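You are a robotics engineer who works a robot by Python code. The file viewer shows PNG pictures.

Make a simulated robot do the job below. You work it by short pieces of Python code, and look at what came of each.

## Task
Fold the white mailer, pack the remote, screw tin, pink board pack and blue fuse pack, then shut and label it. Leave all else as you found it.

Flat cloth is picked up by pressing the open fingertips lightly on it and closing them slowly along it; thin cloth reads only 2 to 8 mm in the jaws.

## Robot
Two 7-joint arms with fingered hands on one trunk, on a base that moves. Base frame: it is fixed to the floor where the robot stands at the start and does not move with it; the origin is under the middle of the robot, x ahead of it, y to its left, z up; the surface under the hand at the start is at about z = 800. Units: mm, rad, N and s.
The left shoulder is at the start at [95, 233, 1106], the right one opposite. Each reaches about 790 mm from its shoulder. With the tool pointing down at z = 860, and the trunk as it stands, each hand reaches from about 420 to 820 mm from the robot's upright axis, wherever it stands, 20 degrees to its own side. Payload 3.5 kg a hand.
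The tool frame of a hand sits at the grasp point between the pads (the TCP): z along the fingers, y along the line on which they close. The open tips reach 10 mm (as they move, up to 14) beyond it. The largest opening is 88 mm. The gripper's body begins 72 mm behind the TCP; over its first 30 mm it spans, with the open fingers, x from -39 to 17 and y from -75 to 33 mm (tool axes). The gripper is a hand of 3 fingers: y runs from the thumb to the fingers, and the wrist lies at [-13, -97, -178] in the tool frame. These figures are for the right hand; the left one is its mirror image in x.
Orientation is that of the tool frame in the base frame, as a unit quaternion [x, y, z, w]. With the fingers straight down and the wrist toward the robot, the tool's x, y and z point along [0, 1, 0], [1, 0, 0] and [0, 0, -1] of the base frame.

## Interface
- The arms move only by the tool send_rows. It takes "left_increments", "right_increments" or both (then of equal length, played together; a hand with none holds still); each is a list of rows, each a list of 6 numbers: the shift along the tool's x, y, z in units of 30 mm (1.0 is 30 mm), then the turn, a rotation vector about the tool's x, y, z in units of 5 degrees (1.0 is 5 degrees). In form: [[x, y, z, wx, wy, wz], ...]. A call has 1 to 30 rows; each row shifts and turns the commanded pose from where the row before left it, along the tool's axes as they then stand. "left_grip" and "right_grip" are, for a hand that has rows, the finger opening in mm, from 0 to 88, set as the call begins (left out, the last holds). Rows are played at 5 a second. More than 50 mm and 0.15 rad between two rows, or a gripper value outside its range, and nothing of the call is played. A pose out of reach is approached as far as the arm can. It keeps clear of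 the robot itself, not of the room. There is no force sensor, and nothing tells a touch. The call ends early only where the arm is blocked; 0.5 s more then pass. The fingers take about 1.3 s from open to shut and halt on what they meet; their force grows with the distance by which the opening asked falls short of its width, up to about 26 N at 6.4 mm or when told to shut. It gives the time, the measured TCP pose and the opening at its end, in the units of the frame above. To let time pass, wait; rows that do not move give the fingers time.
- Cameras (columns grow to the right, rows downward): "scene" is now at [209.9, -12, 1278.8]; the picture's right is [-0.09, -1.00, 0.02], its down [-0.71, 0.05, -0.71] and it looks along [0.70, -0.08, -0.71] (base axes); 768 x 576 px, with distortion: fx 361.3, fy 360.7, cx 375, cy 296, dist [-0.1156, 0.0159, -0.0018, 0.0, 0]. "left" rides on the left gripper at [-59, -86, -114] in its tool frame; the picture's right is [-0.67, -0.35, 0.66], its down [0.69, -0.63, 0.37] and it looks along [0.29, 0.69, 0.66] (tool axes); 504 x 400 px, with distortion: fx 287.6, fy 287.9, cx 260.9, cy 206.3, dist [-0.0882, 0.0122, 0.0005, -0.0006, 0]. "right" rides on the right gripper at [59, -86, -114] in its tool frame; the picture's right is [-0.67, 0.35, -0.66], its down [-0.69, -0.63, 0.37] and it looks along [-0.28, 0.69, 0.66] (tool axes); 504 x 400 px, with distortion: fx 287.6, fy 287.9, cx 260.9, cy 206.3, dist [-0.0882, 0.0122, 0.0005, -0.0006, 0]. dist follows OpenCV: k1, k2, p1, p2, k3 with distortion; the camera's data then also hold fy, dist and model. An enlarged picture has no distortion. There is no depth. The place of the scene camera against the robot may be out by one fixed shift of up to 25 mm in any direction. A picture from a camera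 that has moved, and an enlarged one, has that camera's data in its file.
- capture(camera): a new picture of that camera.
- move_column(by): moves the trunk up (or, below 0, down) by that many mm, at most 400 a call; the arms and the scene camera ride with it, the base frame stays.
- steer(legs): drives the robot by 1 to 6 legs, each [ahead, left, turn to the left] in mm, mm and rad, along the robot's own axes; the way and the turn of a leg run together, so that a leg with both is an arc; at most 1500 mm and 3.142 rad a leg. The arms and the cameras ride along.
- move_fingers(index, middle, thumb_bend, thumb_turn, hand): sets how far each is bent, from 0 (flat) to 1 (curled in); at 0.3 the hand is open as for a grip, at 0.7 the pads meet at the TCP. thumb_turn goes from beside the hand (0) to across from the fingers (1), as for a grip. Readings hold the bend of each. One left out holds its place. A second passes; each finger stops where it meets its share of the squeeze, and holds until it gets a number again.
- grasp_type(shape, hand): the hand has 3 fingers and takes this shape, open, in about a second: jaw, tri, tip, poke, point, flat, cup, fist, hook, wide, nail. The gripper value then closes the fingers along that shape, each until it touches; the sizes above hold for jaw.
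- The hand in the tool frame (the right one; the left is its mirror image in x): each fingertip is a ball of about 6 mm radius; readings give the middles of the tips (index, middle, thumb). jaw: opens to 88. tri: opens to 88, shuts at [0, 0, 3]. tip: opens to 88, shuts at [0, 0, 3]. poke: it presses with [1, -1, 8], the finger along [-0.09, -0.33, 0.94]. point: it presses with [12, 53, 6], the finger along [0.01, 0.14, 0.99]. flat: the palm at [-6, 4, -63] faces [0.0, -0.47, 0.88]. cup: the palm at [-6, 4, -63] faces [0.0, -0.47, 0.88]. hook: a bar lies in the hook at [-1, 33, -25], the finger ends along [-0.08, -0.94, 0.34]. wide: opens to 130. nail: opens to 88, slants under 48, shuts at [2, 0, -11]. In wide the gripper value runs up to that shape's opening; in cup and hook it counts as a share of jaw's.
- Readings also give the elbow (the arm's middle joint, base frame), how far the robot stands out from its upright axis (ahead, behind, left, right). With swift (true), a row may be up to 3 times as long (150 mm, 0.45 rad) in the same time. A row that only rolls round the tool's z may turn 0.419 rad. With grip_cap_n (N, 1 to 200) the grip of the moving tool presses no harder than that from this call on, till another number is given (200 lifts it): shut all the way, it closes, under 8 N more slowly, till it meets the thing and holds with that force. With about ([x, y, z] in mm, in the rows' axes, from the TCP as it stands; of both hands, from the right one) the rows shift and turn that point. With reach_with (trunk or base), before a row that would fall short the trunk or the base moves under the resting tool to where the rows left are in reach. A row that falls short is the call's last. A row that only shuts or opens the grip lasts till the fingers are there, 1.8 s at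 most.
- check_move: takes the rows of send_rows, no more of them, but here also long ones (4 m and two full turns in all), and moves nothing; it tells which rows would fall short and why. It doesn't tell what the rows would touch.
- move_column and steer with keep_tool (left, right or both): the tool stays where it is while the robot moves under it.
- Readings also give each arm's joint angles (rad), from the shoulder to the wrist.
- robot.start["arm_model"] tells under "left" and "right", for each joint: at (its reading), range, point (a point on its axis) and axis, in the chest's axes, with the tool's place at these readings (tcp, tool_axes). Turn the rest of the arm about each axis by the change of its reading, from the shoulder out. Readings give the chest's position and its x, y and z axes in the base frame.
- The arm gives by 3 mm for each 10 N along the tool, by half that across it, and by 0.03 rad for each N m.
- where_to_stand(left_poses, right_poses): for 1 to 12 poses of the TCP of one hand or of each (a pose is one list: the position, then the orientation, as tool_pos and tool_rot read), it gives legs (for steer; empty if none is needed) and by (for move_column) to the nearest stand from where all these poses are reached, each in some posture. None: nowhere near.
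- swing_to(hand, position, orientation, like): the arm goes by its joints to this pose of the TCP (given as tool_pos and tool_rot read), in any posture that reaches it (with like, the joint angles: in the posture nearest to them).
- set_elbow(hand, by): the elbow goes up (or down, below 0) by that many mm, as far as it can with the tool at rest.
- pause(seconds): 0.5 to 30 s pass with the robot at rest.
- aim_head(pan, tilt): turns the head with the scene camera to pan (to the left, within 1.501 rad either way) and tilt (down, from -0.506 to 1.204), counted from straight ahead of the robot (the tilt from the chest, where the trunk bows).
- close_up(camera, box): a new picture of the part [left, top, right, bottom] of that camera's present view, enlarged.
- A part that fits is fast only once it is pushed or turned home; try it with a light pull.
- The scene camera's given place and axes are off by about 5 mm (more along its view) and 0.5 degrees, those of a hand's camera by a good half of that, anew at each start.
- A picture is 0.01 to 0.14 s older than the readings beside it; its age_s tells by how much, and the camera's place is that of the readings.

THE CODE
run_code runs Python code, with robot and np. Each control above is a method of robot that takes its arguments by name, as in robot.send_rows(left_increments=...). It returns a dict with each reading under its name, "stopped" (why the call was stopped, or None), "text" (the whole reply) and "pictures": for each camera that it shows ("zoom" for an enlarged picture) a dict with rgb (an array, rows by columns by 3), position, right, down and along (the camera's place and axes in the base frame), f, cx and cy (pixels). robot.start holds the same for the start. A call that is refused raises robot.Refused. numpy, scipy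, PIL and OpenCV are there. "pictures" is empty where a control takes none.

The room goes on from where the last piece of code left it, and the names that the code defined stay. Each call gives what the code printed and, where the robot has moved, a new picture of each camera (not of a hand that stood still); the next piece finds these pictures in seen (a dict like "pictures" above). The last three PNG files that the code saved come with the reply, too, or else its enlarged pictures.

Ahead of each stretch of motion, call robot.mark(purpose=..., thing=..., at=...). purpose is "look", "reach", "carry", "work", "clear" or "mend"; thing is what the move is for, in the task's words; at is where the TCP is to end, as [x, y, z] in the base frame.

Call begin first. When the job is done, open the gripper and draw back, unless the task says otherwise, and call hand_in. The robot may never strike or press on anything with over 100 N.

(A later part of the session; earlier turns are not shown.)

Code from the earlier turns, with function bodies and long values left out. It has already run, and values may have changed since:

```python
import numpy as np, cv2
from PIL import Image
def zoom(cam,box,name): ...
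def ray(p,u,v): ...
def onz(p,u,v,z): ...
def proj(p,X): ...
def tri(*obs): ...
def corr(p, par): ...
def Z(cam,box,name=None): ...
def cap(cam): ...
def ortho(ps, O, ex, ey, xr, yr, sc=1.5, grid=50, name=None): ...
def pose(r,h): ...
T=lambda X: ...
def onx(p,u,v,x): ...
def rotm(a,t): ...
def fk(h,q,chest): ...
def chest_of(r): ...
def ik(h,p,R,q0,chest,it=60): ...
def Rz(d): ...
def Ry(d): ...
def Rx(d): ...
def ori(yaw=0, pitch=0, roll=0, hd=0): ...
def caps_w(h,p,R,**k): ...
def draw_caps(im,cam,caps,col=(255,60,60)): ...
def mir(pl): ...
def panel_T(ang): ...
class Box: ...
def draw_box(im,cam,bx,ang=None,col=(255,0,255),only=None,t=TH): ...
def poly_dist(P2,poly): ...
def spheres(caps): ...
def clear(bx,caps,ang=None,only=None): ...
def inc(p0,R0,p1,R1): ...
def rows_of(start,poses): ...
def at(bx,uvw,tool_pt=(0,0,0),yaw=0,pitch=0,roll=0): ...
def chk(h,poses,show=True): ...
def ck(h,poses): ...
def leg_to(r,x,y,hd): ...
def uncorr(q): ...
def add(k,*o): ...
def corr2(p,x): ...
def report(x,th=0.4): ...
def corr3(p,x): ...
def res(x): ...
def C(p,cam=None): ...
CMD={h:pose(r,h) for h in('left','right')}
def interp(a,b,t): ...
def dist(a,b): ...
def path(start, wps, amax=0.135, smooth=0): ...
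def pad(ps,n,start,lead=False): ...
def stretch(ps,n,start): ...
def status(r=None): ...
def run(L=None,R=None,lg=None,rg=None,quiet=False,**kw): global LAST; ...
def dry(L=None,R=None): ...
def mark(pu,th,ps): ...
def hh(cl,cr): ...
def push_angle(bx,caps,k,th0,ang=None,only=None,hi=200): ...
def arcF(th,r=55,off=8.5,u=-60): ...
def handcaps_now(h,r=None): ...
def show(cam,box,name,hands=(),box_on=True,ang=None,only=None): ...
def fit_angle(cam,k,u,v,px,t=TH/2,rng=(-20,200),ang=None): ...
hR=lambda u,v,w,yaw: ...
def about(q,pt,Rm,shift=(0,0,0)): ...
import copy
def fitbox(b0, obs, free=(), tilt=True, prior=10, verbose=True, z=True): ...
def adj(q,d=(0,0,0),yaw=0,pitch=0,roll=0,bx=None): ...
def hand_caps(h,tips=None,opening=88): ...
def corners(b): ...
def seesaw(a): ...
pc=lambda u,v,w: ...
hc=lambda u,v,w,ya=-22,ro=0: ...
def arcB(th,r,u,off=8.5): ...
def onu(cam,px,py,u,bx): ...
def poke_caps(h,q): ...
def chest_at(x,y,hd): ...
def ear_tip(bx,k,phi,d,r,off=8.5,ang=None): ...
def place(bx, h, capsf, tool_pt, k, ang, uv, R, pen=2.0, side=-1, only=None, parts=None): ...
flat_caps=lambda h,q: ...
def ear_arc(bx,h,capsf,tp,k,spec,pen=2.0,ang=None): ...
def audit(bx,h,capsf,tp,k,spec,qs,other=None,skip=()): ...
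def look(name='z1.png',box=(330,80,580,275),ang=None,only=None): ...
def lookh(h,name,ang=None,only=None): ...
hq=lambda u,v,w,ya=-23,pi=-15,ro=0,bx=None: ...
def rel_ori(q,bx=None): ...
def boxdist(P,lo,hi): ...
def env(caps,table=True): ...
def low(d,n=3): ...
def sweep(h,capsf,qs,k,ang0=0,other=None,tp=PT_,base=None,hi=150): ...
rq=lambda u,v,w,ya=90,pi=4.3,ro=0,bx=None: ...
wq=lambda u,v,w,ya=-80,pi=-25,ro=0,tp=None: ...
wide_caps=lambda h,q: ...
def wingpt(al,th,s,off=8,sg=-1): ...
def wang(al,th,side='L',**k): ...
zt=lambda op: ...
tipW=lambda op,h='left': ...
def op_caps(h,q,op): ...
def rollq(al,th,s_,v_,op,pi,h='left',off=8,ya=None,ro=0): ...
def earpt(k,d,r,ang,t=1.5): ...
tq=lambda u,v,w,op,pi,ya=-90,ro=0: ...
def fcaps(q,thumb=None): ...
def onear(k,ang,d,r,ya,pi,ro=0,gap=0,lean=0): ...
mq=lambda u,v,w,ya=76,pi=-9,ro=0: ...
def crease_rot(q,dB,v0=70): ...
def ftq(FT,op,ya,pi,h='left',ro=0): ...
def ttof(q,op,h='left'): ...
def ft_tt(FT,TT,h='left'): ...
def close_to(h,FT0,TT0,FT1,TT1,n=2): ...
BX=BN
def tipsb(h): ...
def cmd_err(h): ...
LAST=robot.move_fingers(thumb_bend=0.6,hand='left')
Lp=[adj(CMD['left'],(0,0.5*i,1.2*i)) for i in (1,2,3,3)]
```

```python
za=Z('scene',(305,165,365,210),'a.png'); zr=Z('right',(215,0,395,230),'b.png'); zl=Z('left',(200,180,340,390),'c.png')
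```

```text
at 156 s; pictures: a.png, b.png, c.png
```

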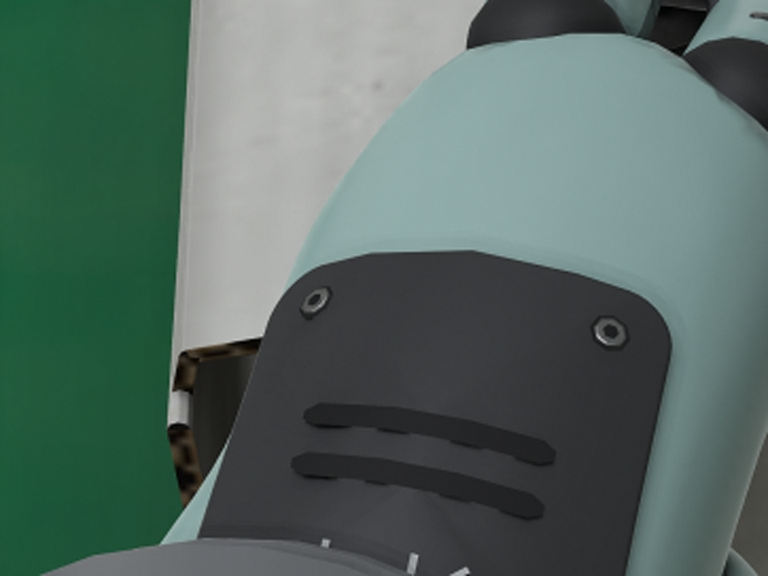

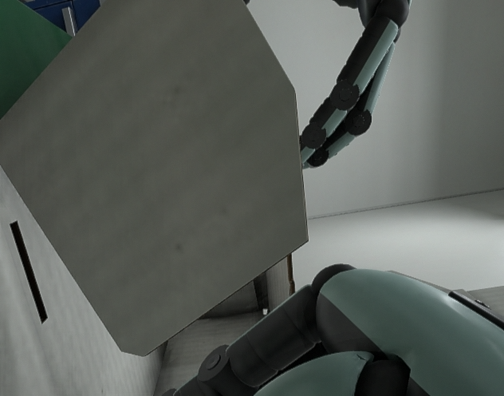

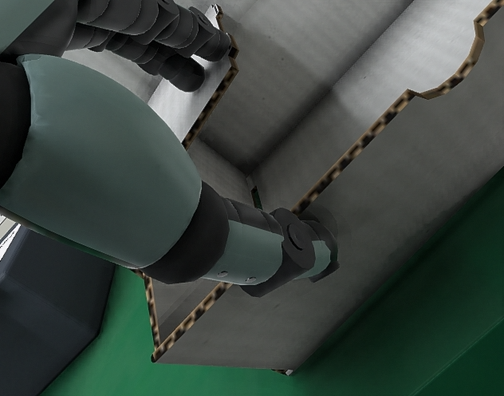

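```python
pR,RR=pose(LAST,'right'); PC=pR+RR@[0,0,2]
for dr in (0,15,22,30):
    q=about((pR,RR),PC,rotm(BX.R[:,0],np.radians(-dr))); c=caps_w('right',*q,tips=LAST['right_fingertips'])
    print(dr,rel_ori(q),[ (F_,clear(BX,c,{**BX.ang,'F':F_,'B':89},['eFR'])['eFR']) for F_ in (62,72,80,90)],clear(BX,c,{**BX.ang,'B':89},['dR','lid']),ck('right',[about(CMD['right'],PC,rotm(BX.R[:,0],np.radians(-dr)))])[:50])
```

```text
0 [100.3 -16.9 -33.9] [(62, (12.3, 'palm')), (72, (11.0, 'palm')), (80, (7.9, 'thenar')), (90, (8.2, 'thenar'))] {'dR': (46.3, 'mid'), 'lid': (46.3, 'mid')} every row is in reach
15 [ 95.5 -19.  -18.2] [(62, (28.9, 'thumb')), (72, (23.6, 'thenar')), (80, (18.1, 'thenar')), (90, (16.6, 'thenar'))] {'dR': (28.9, 'palm'), 'lid': (39.1, 'mid')} every row is in reach
22 [ 93.  -19.5 -10.8] [(62, (30.7, 'thumb')), (72, (27.0, 'thumb')), (80, (23.3, 'thenar')), (90, (20.0, 'thumb'))] {'dR': (18.9, 'palm'), 'lid': (34.7, 'mid')} every row is in reach
30 [ 90.2 -19.7  -2.4] [(62, (32.2, 'thumb')), (72, (28.3, 'thumb')), (80, (26.6, 'thumb')), (90, (21.8, 'thumb'))] {'dR': (7.7, 'palm'), 'lid': (28.2, 'palm')} every row is in reach
at 156 s; pictures: scene
```

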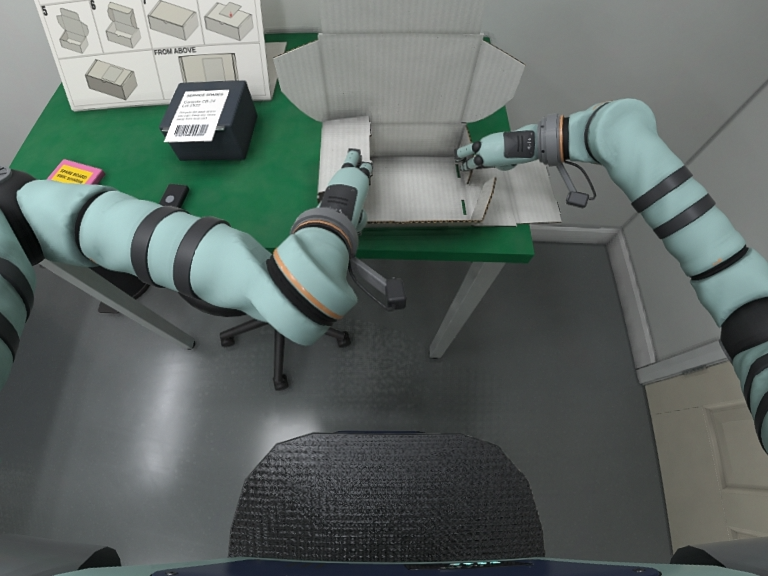

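```python
Lp=[adj(CMD['left'],(0,0,1.7*i)) for i in (1,2,3,3)]
Rp=[about(CMD['right'],PC,rotm(BX.R[:,0],np.radians(-d_))) for d_ in (3,6,9,9)]
mark('work','white mailer',Lp[-1])
run(L=Lp,R=Rp); print(tipsb('left'))
look('a.png',(280,60,560,290),only=['oL','iL','F','B','base']); zl=Z('left',(150,130,450,400),'b.png')
```

```text
left uvw [-56.9 -79.2  75.7] err [ 0.4 -0.3  0.5] rot(deg) [ 0.3 -0.1 -0.2] open 59.1 [0.34, 0.34, 0.39, 0.99] tips [[-4.7, 44.7, 2.6], [9.4, 45.2, 4.1], [-1.9, -27.8, 4.0]]
right uvw [104.8  21.6  29.1] err [3.1 0.9 2.9] rot(deg) [ 0.8 -0.7 -0.7] open 0.1 [0.71, 0.71, 0.66, 1.0] tips [[5.1, 0.7, 2.9], [-7.6, 1.6, 2.0], [-1.0, -8.9, 2.2]]
t 156.5 stopped None chest [2.0, -524.2, 1094.5]
[[ -44.3  -41.    95.9]
 [ -57.9  -37.    94.9]
 [ -59.4 -101.1   58.3]]
at 157 s; pictures: scene, right, left, a.png, b.png
```

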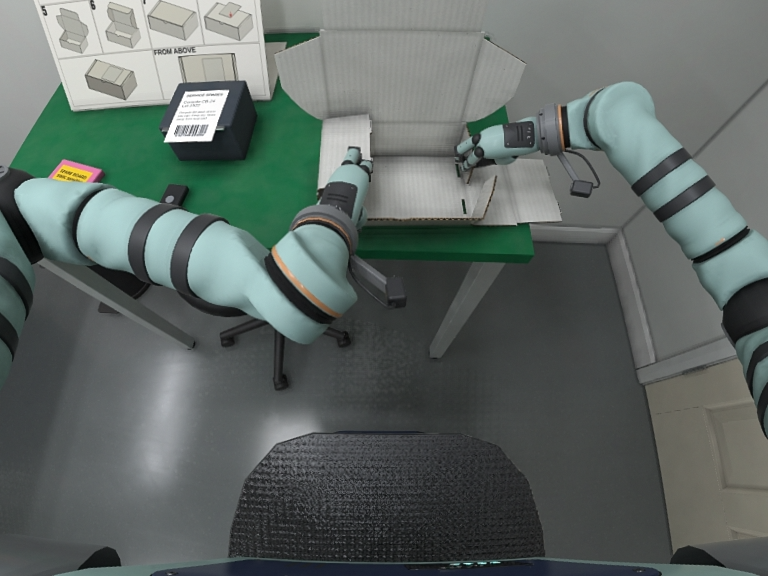

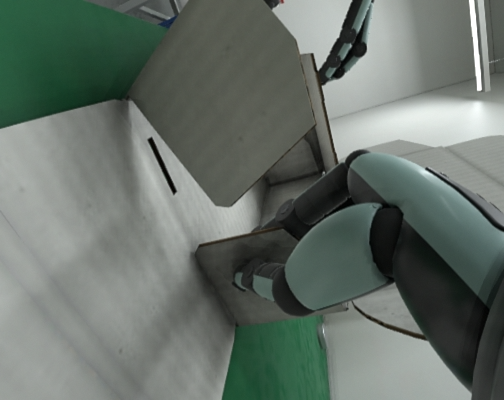

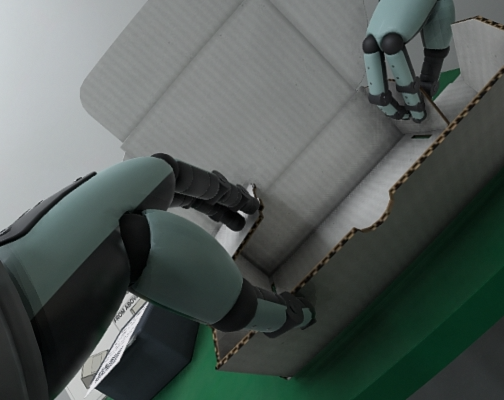

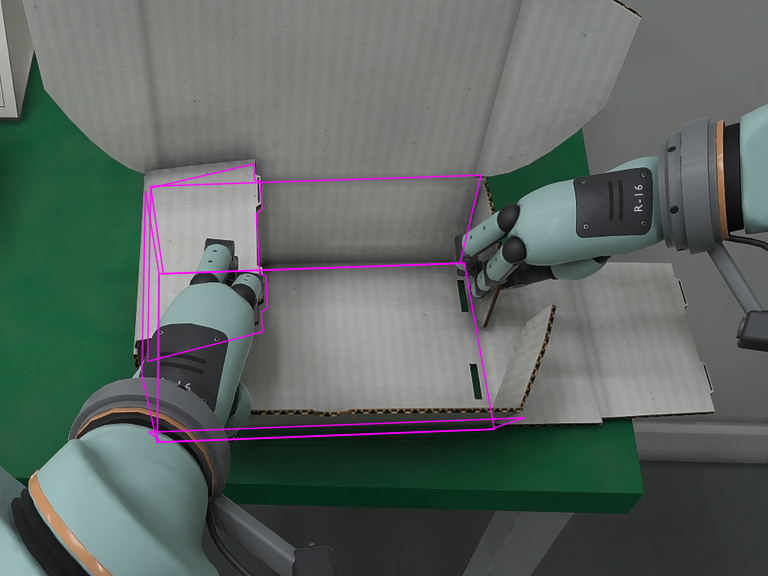

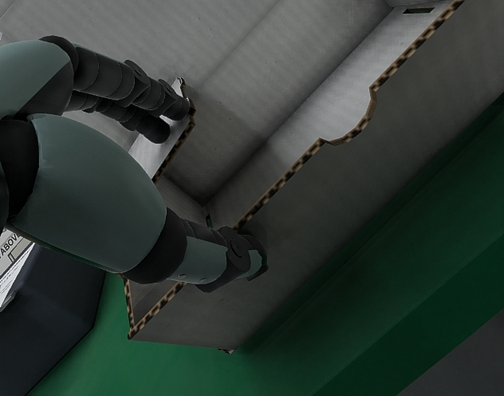

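```python
pL,RL=pose(LAST,'left'); FTw=pL+RL@np.mean(LAST['left_fingertips'][:2],0)
def pitch_about(q,pt,dp,shift=(0,0,0)):
    ax=q[1][:,0].copy(); ax[2]=0; ax/=np.linalg.norm(ax); return about(q,pt,rotm(ax,np.radians(dp)),BX.R@np.array(shift,float))
Lp=[pitch_about(CMD['left'],FTw,-2,(0,0,-3)),pitch_about(CMD['left'],FTw,-4,(0,0,-6))]
print(rel_ori(Lp[-1]),ck('left',Lp))
mark('work','white mailer',Lp[-1])
run(L=Lp,quiet=True); print(tipsb('left'),cmd_err('left'))
LAST=robot.move_fingers(thumb_bend=0.74,hand='left'); status(); print(tipsb('left'))
look('a.png',(280,60,560,290),only=['oL','iL','F','B','base']); zl=Z('left',(150,130,450,400),'b.png')
```

```text
[-11.4 -33.9   0. ] every row is in reach
[[-46.2 -41.   91.4]
 [-59.6 -38.3  88.8]
 [-61.7 -98.5  49.5]] [-1.4 -0.5  2.3]
left uvw [-57.1 -76.6  68.7] err [-0.1  0.8  2.3] rot(deg) [ 0.5 -0.2 -0. ] open 60.2 [0.35, 0.36, 0.49, 0.98] tips [[-4.7, 44.1, 3.3], [9.8, 42.6, 3.4], [-1.4, -31.0, 2.0]]
right uvw [105.3  22.2  28.8] err [3.7 1.5 2.6] rot(deg) [ 1.  -0.8 -0.8] open 0.1 [0.71, 0.71, 0.66, 1.0] tips [[5.1, 0.7, 2.9], [-7.6, 1.6, 2.0], [0.5, -9.2, 2.6]]
t 158.0 stopped None chest [1.7, -524.2, 1094.5]
[[ -45.   -40.    90.9]
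 [ -59.4  -38.3   90. ]
 [ -60.5 -100.8   49.5]]
at 158 s; pictures: scene, left, a.png, b.png
```

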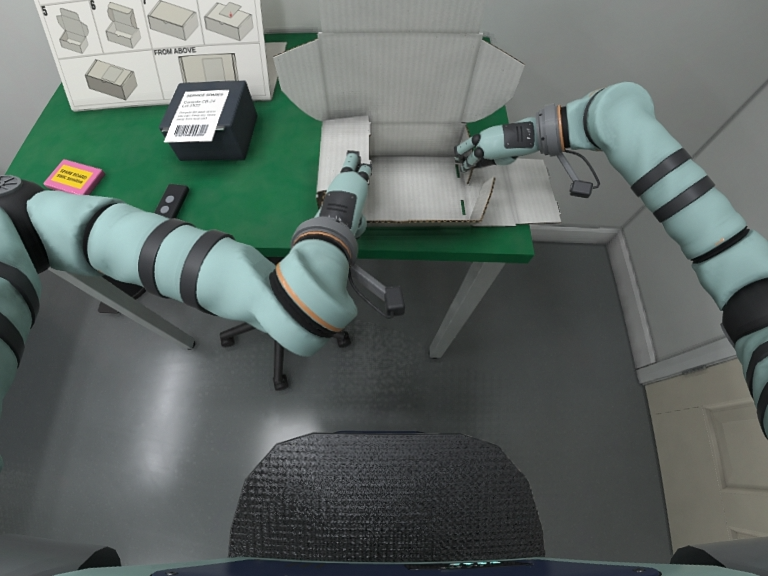

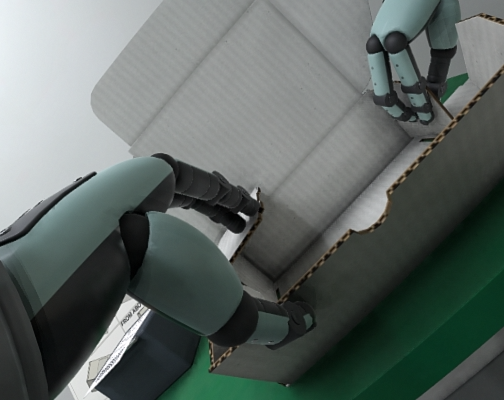

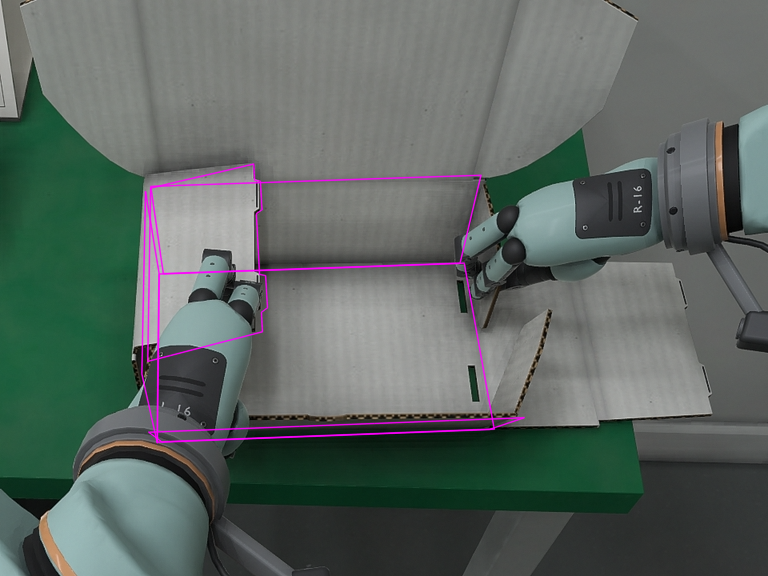

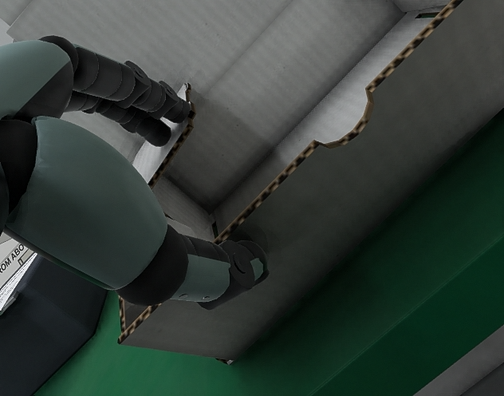

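```python
BX.ang.update(F=63,B=89)
def ftq(FT,op,ya,pi,h='left',ro=0): return at(BX,FT,tipW(op,h),ya,pi,ro)
print(BX.b(CMD['left'][0]+CMD['left'][1]@tipW(116)))
K=[ftq((-66,-24,114),116,-15,-31),ftq((-112,-12,127),116,-24,-26),ftq((-150,-4,122),116,-32,-22),ftq((-167,0,108),116,-36,-20),ftq((-168,0,95),116,-36,-20)]
Lp=path(CMD['left'],[(K[0],12)]+[(q,16) for q in K[1:]],smooth=1)
Aw={**BX.ang,'oL':56,'tL':7,'iL':33,'eFL':68}
for q in Lp:
    c=op_caps('left',q,116); print(BX.b(q[0]+q[1]@tipW(116)),ttof(q,116),clear(BX,c,Aw,['F','eFL','iL']),low(env(c),1))
print(ck('left',Lp))
```

```text
[-49.5 -28.5 106.7]
[-58.3 -26.  110.5] [ -80.9 -131.6   43.6] {'F': (26.6, 'thumb'), 'eFL': (35.1, 'thumb'), 'iL': (51.6, 'palm')} [('table', 46.8, 'thumbtip')]
[-68.  -23.4 114.3] [ -94.9 -129.7   50.1] {'F': (22.6, 'thumb'), 'eFL': (25.9, 'thumb'), 'iL': (40.4, 'palm')} [('table', 51.8, 'thumbtip')]
[-79.5 -20.3 117.9] [-111.1 -126.8   56.3] {'F': (19.4, 'thumbtip'), 'eFL': (20.5, 'thumbtip'), 'iL': (29.1, 'palm')} [('table', 56.6, 'thumbtip')]
[-91.9 -17.  121.3] [-128.4 -123.5   62.4] {'F': (25.1, 'thumbtip'), 'eFL': (25.4, 'thumbtip'), 'iL': (20.7, 'palm')} [('table', 61.4, 'thumbtip')]
[-104.2  -13.9  124.3] [-145.7 -120.    68.1] {'F': (38.4, 'thumbtip'), 'eFL': (38.1, 'thumbtip'), 'iL': (14.7, 'mid')} [('table', 65.9, 'thumbtip')]
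[-116.7  -10.9  125.6] [-163.4 -116.2   72. ] {'F': (54.5, 'thumbtip'), 'eFL': (52.6, 'thumbtip'), 'iL': (7.0, 'mid')} [('table', 68.9, 'thumbtip')]
[-129.4   -8.2  124.7] [-181.5 -112.2   73.8] {'F': (71.6, 'thumbtip'), 'eFL': (51.8, 'idxtip'), 'iL': (-4.1, 'mid')} [('table', 70.0, 'thumbtip')]
[-142.    -5.5  122.3] [-199.4 -108.1   74.2] {'F': (89.0, 'thumbtip'), 'eFL': (51.2, 'idxtip'), 'iL': (-5.3, 'idx')} [('table', 69.7, 'thumbtip')]
[-153.9   -2.9  117.4] [-216.6 -103.7   72. ] {'F': (105.5, 'thumbtip'), 'eFL': (51.4, 'idxtip'), 'iL': (-4.1, 'idxtip')} [('table', 66.9, 'thumbtip')]
[-163.1   -0.9  108.2] [-229.8 -100.    64.8] {'F': (110.8, 'idxtip'), 'eFL': (49.6, 'idxtip'), 'iL': (4.2, 'idxtip')} [('table', 59.4, 'thumbtip')]
[-168.    0.   95.] [-236.5  -98.2   52.7] {'F': (108.5, 'idxtip'), 'eFL': (45.8, 'idxtip'), 'iL': (7.7, 'idxtip')} [('table', 47.3, 'thumbtip')]
every row is in reach
at 158 s; pictures: scene
```

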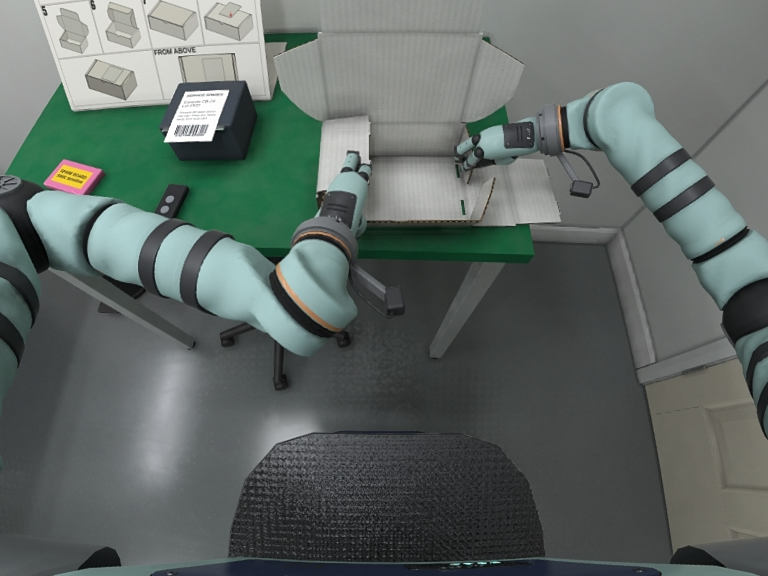

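```python
K=[ftq((-72,-22,107),116,-15,-30),ftq((-110,-12,113),116,-24,-24),ftq((-147,-4,111),116,-32,-20),ftq((-165,0,101),116,-36,-19),ftq((-168,0,93),116,-36,-19)]
Lp=path(CMD['left'],[(K[0],10)]+[(q,15) for q in K[1:]],smooth=1)
print([min(clear(BX,op_caps('left',q,116),Aw,['F','eFL']).values())[0] for q in Lp],ck('left',Lp))
mark('mend','white mailer',Lp[-1])
run(L=Lp,lg=116); print(tipsb('left'))
look('a.png',(240,60,560,300),Aw,only=['oL','iL','F','B','base']); lookh('left','b.png',Aw); lookh('right','c.png',Aw)
```

```text
[28.5, 26.0, 23.0, 21.8, 28.9, 40.6, 43.1, 41.2, 41.6, 43.3, 44.4, 45.0] every row is in reach
left uvw [-201.2  -47.5   66.6] err [-0.9  0.9 -0.1] rot(deg) [-0.3 -0.2 -0.1] open 118.9 [0.19, 0.2, 0.0, 1.0] tips [[-4.7, 63.9, -6.1], [9.3, 63.6, -6.3], [0.7, -63.8, -6.7]]
right uvw [103.4  21.8  30.2] err [1.7 1.2 4. ] rot(deg) [ 0.8 -0.4 -0.7] open 0.1 [0.71, 0.71, 0.67, 1.0] tips [[5.1, 0.7, 2.9], [-9.5, 3.0, 3.0], [2.1, -7.9, 2.4]]
t 160.9 stopped None chest [2.8, -523.4, 1094.3]
[[-163.1   -2.9   93.1]
 [-174.6    5.1   93.1]
 [-238.6  -97.6   52.3]]
at 161 s; pictures: scene, left, a.png, b.png, c.png
```

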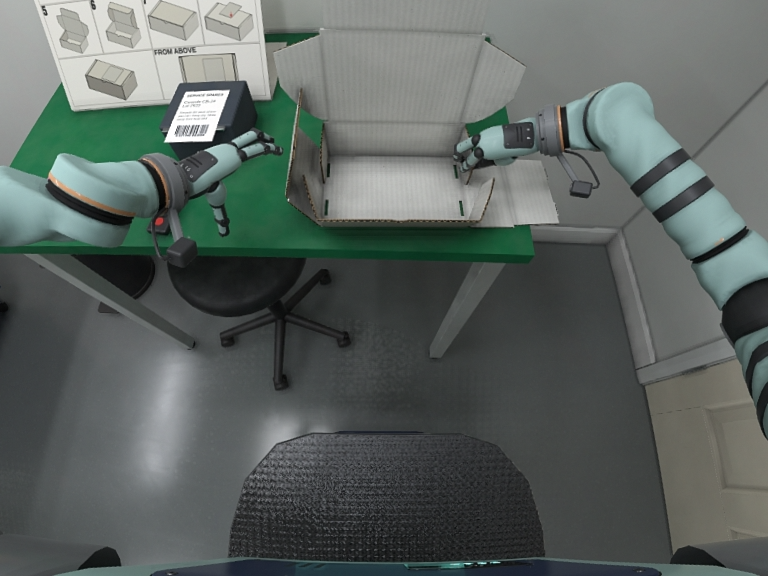

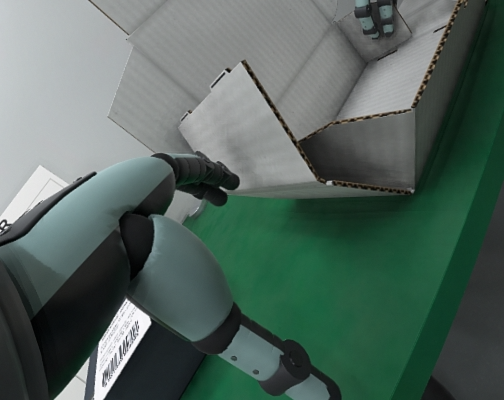

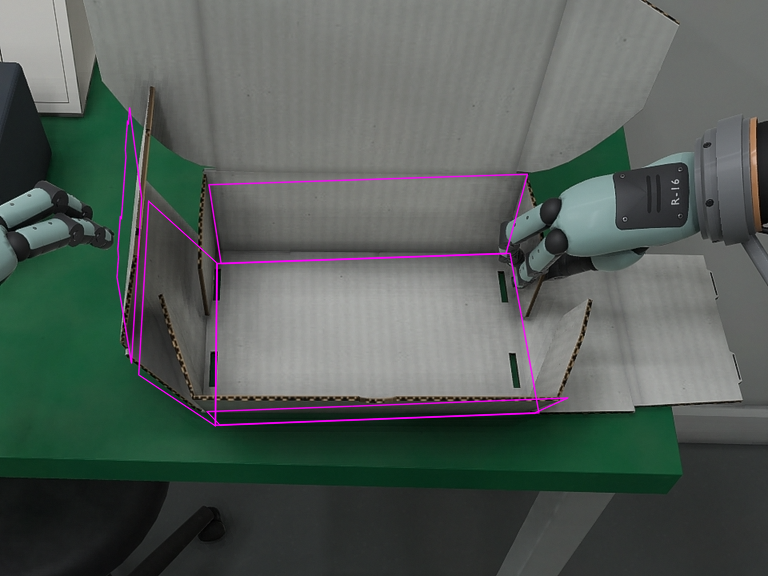

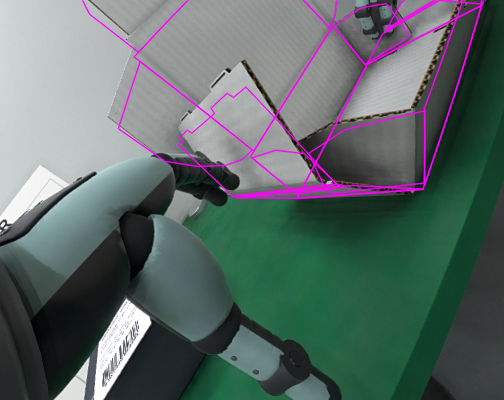

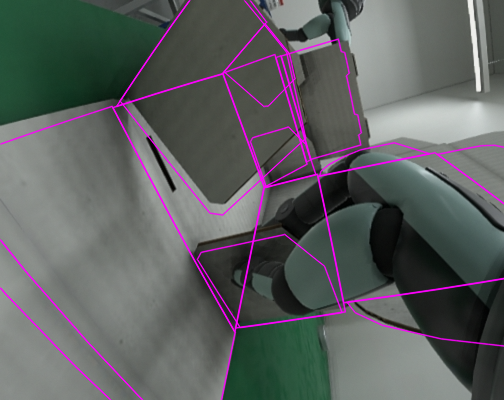

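```python
za=Z('scene',(275,80,525,260),'a.png'); zl=Z('left',(160,30,480,230),'b.png')
```

```text
at 161 s; pictures: a.png, b.png
```

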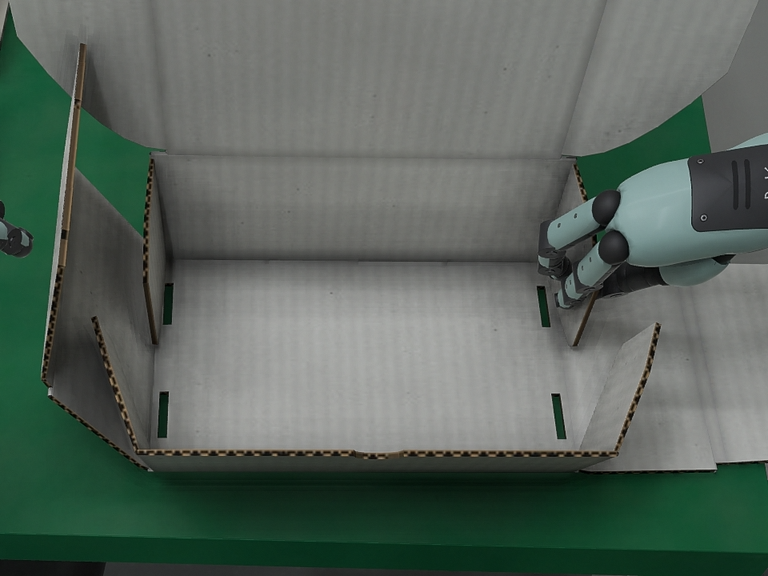

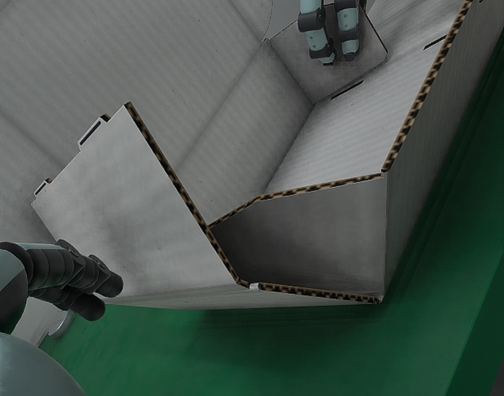

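```python
obs=[(za,'iL',-251.6,63.3,1.5,82,44),(za,'iL',-251.6,-63.3,1.5,61,266),(za,'oL',-178.8,-70.3,1.5,50,395),(za,'F',105,-138,1.5,614,454),(za,'F',-105,-138,1.5,137,452),(za,'base',102,51,3,541,286),(za,'base',102,22.3,3,547,327),(za,'base',102,-22.3,3,556,393),(za,'base',102,-51,3,562,439),
(za,'base',-102,51,3,169,283),(za,'base',-102,22.3,3,168,324),(za,'base',-102,-22.3,3,164,392),(za,'base',-102,-51,3,162,437),(za,'eFR',170.3,-120.5,1.5,658,324),(za,'eFL',-170.3,-120.5,1.5,94,318),(za,'oR',178.8,-70.3,3,716,469),(za,'B',105,138,3,575,159),(za,'B',-105,138,3,152,154),(za,'eBR',170,77,3,575,344),(za,'eBL',-170,77,3,156,343),
(zl,'iL',-251.6,-63.3,1.5,128,104),(zl,'iL',-184,-66.5,1.5,241,282),(zl,'oL',-178.8,-70.3,1.5,258,286),(zl,'F',-105,-138,1.5,385,173),(zl,'oL',-108,-70.3,1.5,381,301)]
b0=copy.deepcopy(BX); b0.ang=dict(Aw)
BN=fitbox(b0,obs,free=('F','B','eBR','eBL','eFL','oL','tL','iL','eFR'),prior=20,tilt=False,z=False)
BX=BN; print(tipsb('left'),tipsb('right'),rel_ori(pose(LAST,'left')))
look('a.png',(240,60,560,300)); lookh('left','b.png')
```

```text
o [ 526.9 -545.   801. ] rel [-4.4  4.7  0. ] hd 0.0 tilt [0. 0. 0.] {'F': 62.3, 'eBR': 81.1, 'B': 88.3, 'lid': -2.8, 'dR': 22.0, 'eBL': 85.7, 'eFR': 66.2, 'oR': 0.0, 'eFL': 71.5, 'oL': 62.0, 'tL': 15.6, 'iL': 25.9}
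res [ 2.5  0.1  4.8  2.3  1.9  0.6  0.4  0.3  0.6  3.9  3.3  2.7  2.6  0.6  2.9  0.2  2.1  3.9  1.8  0.7  7.5  1.2  1.2 10.6  5.2]
[[-158.3  -13.5   93.1]
 [-170.1   -6.    93.1]
 [-230.2 -111.    52.3]] [[105.5  17.3  25.9]
 [103.   30.4  32.4]
 [113.6  21.3  24.8]] [-33.9 -18.9  -0.3]
at 161 s; pictures: a.png, b.png
```

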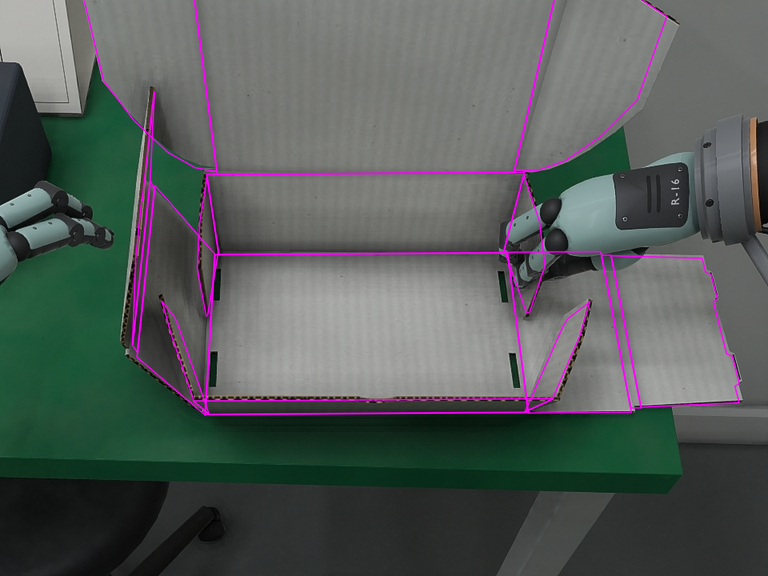

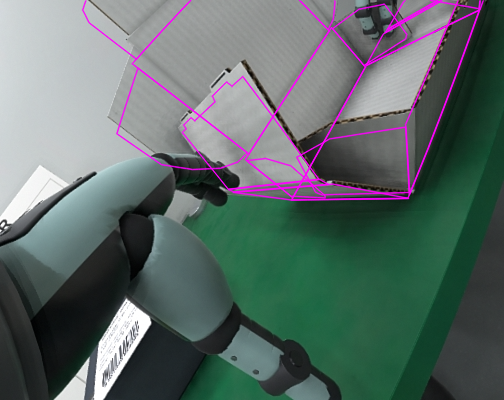

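```python
BN2=fitbox(BN,obs,free=('F','B','eBR','eBL','eFL','oL','tL','iL','eFR','oR'),prior=20)
for c_ in ((-108,-70),(-108,70),(108,70),(108,-70)): print(c_,BN2.w(*c_,0))
BXt=BX; BX=BN2; look('a.png',(240,60,560,300)); lookh('left','b.png'); BX=BXt
```

```text
o [ 524.1 -544.2  805.7] rel [-0.7 -2.8  4.7] hd 0.6 tilt [ 0.7  1.6 -0. ] {'F': 63.2, 'eBR': 80.8, 'B': 89.5, 'lid': -2.8, 'dR': 22.0, 'eBL': 87.0, 'eFR': 68.0, 'oR': 1.4, 'eFL': 71.3, 'oL': 57.4, 'tL': 17.7, 'iL': 31.1}
res [0.5 1.7 1.5 0.3 1.  0.8 0.6 0.5 0.3 0.3 0.3 0.5 1.1 0.6 0.8 0.6 0.4 0.7 0.5 0.4 1.2 2.8 2.4 4.7 3.8]
(-108, -70) [ 453.  -437.   807.9]
(-108, 70) [ 592.9 -435.5  809.5]
(108, 70) [ 595.2 -651.5  803.6]
(108, -70) [ 455.3 -652.9  802. ]
at 161 s; pictures: a.png, b.png
```

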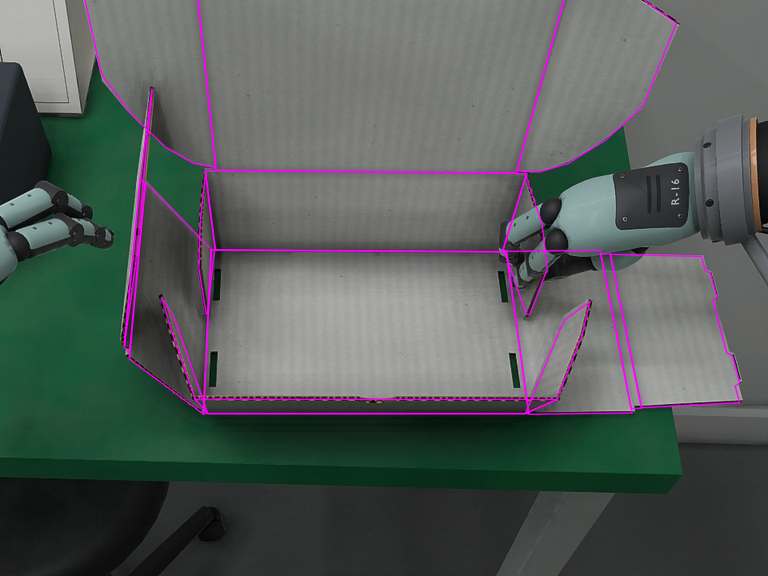

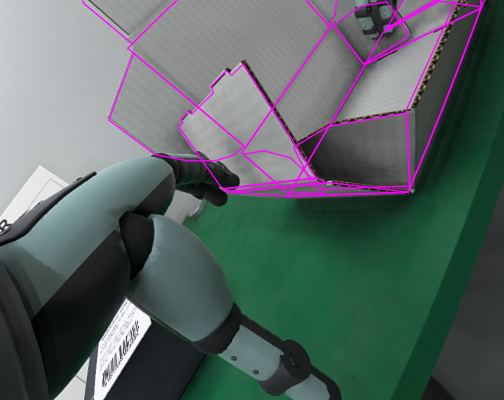

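```python
BX=Box([525,-544.5,801],0.4); BX.ang=dict(BN2.ang); BX.ang['oR']=0
OFFL=-cmd_err('left'); print(OFFL,tipsb('left'))
K=[((-152,-8,99),-32,-19),((-127,-6,104),-24,-19),((-101,-5,101),-14,-19),((-88,-5,94),-5,-18)]
Kq=[ftq(np.array(p_)+OFFL,116,ya_,pi_) for p_,ya_,pi_ in K]
Lp=path(CMD['left'],[(Kq[0],12),(Kq[1],12),(Kq[2],11),(Kq[3],8)],smooth=1)
for q in Lp:
    c=op_caps('left',q,116); print(BX.b(q[0]+q[1]@tipW(116)),ttof(q,116),clear(BX,c,{**BX.ang,'F':59},['F','eFL']))
print(ck('left',Lp))
mark('mend','white mailer',Lp[-1])
run(L=Lp); print(tipsb('left'))
A={**wang(90,70),'eFL':95,'eBL':90}
look('a.png',(280,60,560,290),A,only=['oL','iL','F','B','base']); lookh('left','b.png',A,only=['oL','iL','F','B','eFL']); lookh('right','c.png',A)
```

```text
[ 0.9 -0.9  0.1] [[-157.9  -10.5   93.1]
 [-169.7   -2.9   93.1]
 [-230.5 -107.5   52.3]]
[-154.4   -8.3   97. ] [-217.1 -111.2   56.8] {'F': (100.2, 'idxtip'), 'eFL': (36.9, 'idxtip')}
[-145.8   -8.2   99.9] [-204.5 -113.4   59.7] {'F': (92.9, 'thumb'), 'eFL': (35.3, 'idxtip')}
[-137.4   -7.7  101.8] [-191.2 -115.4   61.6] {'F': (80.0, 'thumb'), 'eFL': (34.9, 'idxtip')}
[-129.1   -7.   103.1] [-177.8 -117.3   62.9] {'F': (67.1, 'thumb'), 'eFL': (35.9, 'idxtip')}
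[-121.3   -6.6  103.3] [-164.6 -119.    63.1] {'F': (54.6, 'thumb'), 'eFL': (37.7, 'idxtip')}
[-113.9   -6.2  102.7] [-151.6 -120.6   62.5] {'F': (42.4, 'thumbtip'), 'eFL': (40.0, 'idxtip')}
[-106.6   -6.   101.8] [-138.7 -122.1   61.6] {'F': (30.8, 'thumbtip'), 'eFL': (30.5, 'thumbtip')}
[-100.3   -5.8  100.6] [-126.5 -123.5   60.6] {'F': (21.1, 'thumbtip'), 'eFL': (21.4, 'thumbtip')}
[-95.4  -5.7  98.6] [-115.7 -124.7   59.2] {'F': (14.8, 'thumbtip'), 'eFL': (15.9, 'thumbtip')}
[-91.2  -5.7  96.4] [-105.5 -125.8   57.6] {'F': (13.1, 'thumbtip'), 'eFL': (14.9, 'thumbtip')}
[-87.1  -5.9  94.1] [ -95.3 -126.8   56. ] {'F': (13.8, 'thumb'), 'eFL': (18.0, 'thumb')}
every row is in reach
left uvw [-89.4 -61.6  67.6] err [ 0.4  2.8 -1.3] rot(deg) [ 0.2 -0.3  0.3] open 118.4 [0.19, 0.2, 0.0, 1.0] tips [[-3.7, 64.1, -7.2], [9.5, 64.1, -5.5], [0.7, -63.8, -6.7]]
right uvw [107.5  22.4  30.1] err [1.5 1.3 3.9] rot(deg) [ 0.8 -0.4 -0.7] open 0.1 [0.71, 0.71, 0.66, 1.0] tips [[5.1, 0.7, 2.9], [-9.4, 2.9, 2.8], [2.1, -7.9, 2.4]]
t 163.5 stopped None chest [3.3, -523.8, 1092.9]
[[ -81.1   -3.4   94.5]
 [ -94.2   -1.8   92.8]
 [ -95.2 -124.    54. ]]
at 163 s; pictures: scene, left, a.png, b.png, c.png
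```

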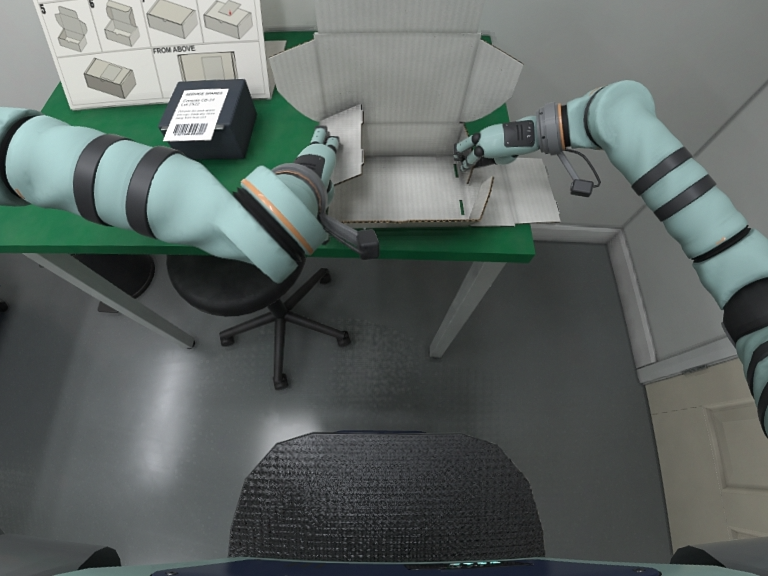

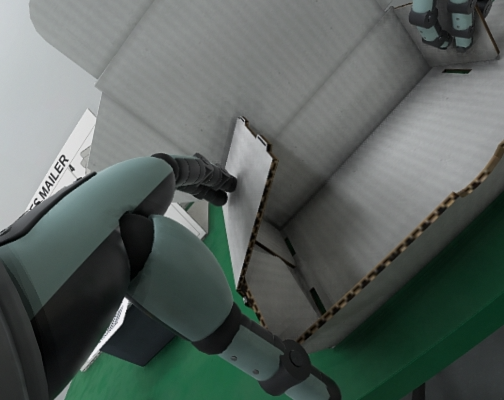

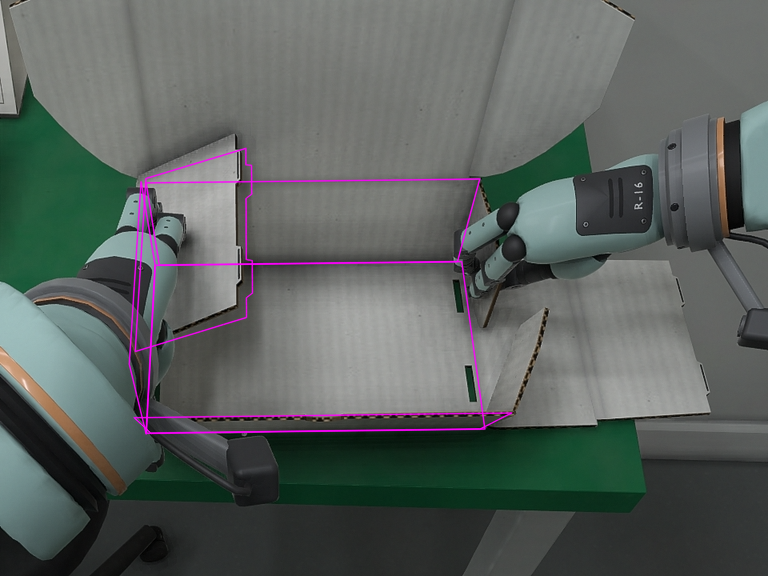

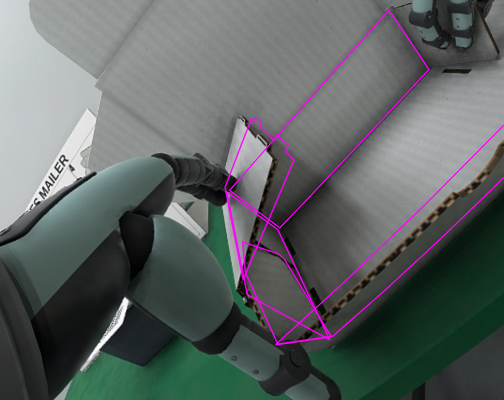

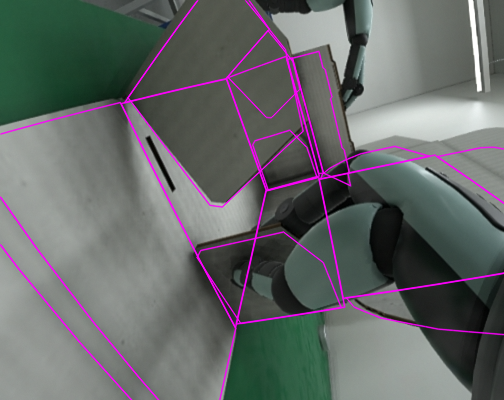

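```python
status()
import inspect
```

```text
left uvw [-89.4 -61.6  67.6] err [ 0.4  2.8 -1.3] rot(deg) [ 0.2 -0.3  0.3] open 118.4 [0.19, 0.2, 0.0, 1.0] tips [[-3.7, 64.1, -7.2], [9.5, 64.1, -5.5], [0.7, -63.8, -6.7]]
right uvw [107.5  22.4  30.1] err [1.5 1.3 3.9] rot(deg) [ 0.8 -0.4 -0.7] open 0.1 [0.71, 0.71, 0.66, 1.0] tips [[5.1, 0.7, 2.9], [-9.4, 2.9, 2.8], [2.1, -7.9, 2.4]]
t 163.5 stopped None chest [3.3, -523.8, 1092.9]
at 163 s; pictures: none, as the robot has not moved
```

```python
p=Z('scene',(250,60,620,340),'z1.png')
pl=cap('left'); Image.fromarray(pl['rgb']).resize((1008,800),Image.LANCZOS).save('z2.png')
pr=cap('right'); Image.fromarray(pr['rgb']).resize((1008,800),Image.LANCZOS).save('z3.png')
print(BX.ang); print(tipsb('left'),tipsb('right'))
print(LAST['left_elbow'] if 'left_elbow' in LAST else [k for k in LAST])
```

```text
{'F': np.float64(63.22191846931661), 'eBR': np.float64(80.81641108571849), 'B': np.float64(89.47153652809371), 'lid': np.float64(-2.8261983408765623), 'dR': 22, 'eBL': np.float64(87.04062858315275), 'eFR': np.float64(68.00682490916407), 'oR': 0, 'eFL': np.float64(71.28911151469345), 'oL': np.float64(57.36598011956568), 'tL': np.float64(17.677535959270756), 'iL': np.float64(31.0963445459534)}
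[[ -81.1   -3.4   94.5]
 [ -94.2   -1.8   92.8]
 [ -95.2 -124.    54. ]] [[105.8  18.6  25.8]
 [103.6  31.6  32.4]
 [114.   22.5  24.7]]
[337.3, -156.3, 1092.3]
at 163 s; pictures: z1.png, z2.png, z3.png
```

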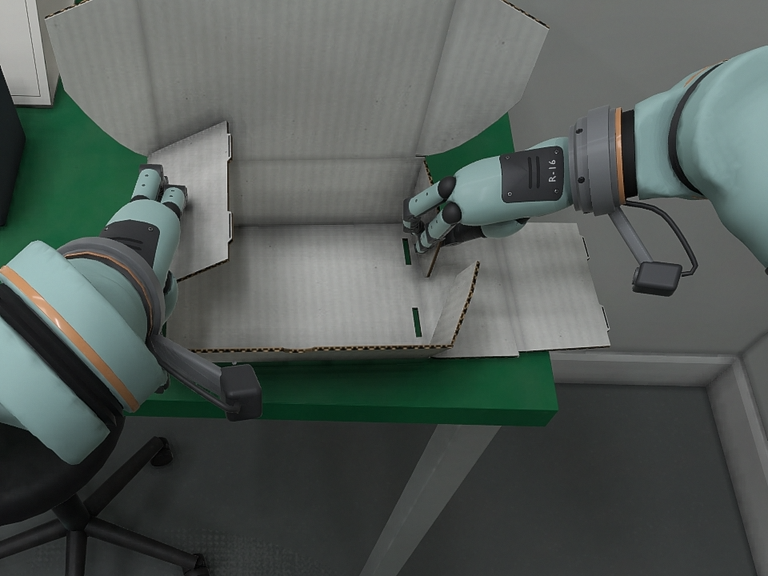

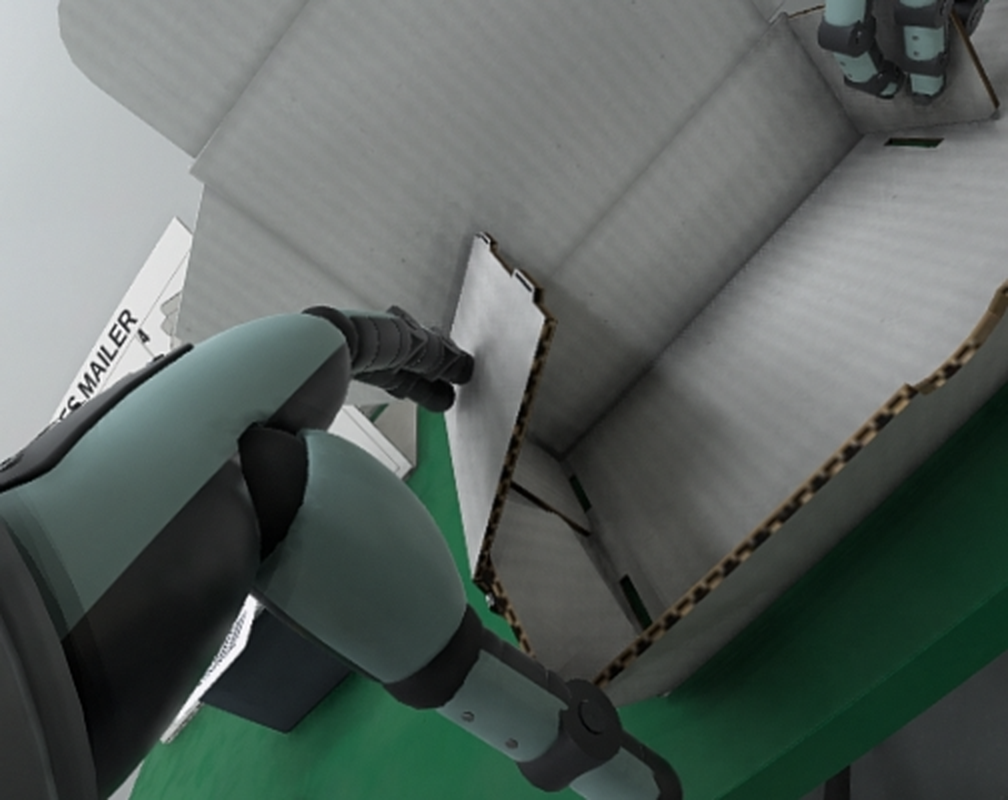

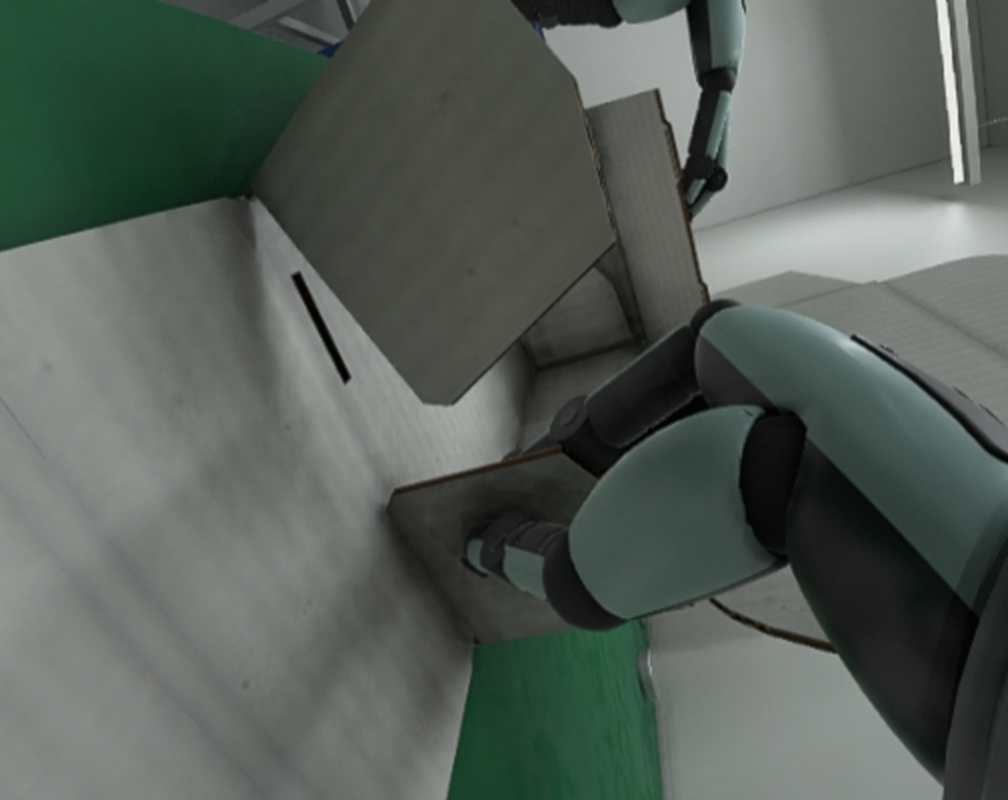

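```python
obs=[(p,'iL',-250.5,63.5,1.5,226,121),(p,'iL',-250.5,-63.5,1.5,229,260),(p,'iL',-184,66.5,1.5,148,155),(p,'F',105,-138,1.5,452,346),(p,'eFR',170.3,-120.5,1.5,478,262),
(p,'base',102,22.3,3,408,265),(p,'base',102,51,3,405,239),(p,'base',102,-22.3,3,415,308),(p,'base',102,-51,3,418,337),(p,'iR',251.6,-63.3,1.5,610,346),(p,'iR',251.6,63.3,1.5,578,224),
(pl,'iL',-250.5,63.5,1.5,240,117.5),(pl,'iL',-250.5,-63.5,1.5,276.5,160),(pl,'iL',-184,-66.5,1.5,240,292),(pl,'base',-102,-22.3,3,312.5,288.5),(pl,'base',-102,51,3,286.5,238.5),(pl,'base',-102,22.3,3,294,256),
(pl,'base',102,51,3,444,71.5),(pl,'base',102,22.3,3,470,71.5),(pl,'F',105,-138,1.5,456,194)]
BX.ang.update(oL=90,tL=28,iL=28)
b=fitbox(BX,obs,free=('oL','tL','iL','F','eFR'),prior=20)
def ov(cam,b,name,sc=2,only=None,ang=None):
    im=cv2.resize(cam['rgb'],None,fx=sc,fy=sc,interpolation=cv2.INTER_CUBIC); c=dict(cam); 
    for k in ('f','fy'): 
        if k in c: c[k]=c[k]*sc
    c['cx']=(c['cx']+.5)*sc-.5; c['cy']=(c['cy']+.5)*sc-.5
    draw_box(im,c,b,ang,only=only,t=1.5); Image.fromarray(im).save(name)
ov(p,b,'z1.png',1); ov(pl,b,'z2.png'); ov(pr,b,'z3.png')
```

```text
o [ 522.1 -543.1  801.7] rel [-1.4 -2.9  0.7] hd 0.6 tilt [-0.6 -1.3 -0. ] {'F': 106.4, 'eBR': 80.8, 'B': 89.5, 'lid': -2.8, 'dR': 22.0, 'eBL': 87.0, 'eFR': 50.4, 'oR': 0.0, 'eFL': 71.3, 'oL': 92.4, 'tL': 14.6, 'iL': 46.1}
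res [  3.5   2.5   5.6  49.6   1.6   0.5   0.9   1.1   0.5   0.5   1.5   1.2   2.    3.6   1.5   0.6   1.6   5.2   5.  170.6]
at 163 s; pictures: z1.png, z2.png, z3.png
```

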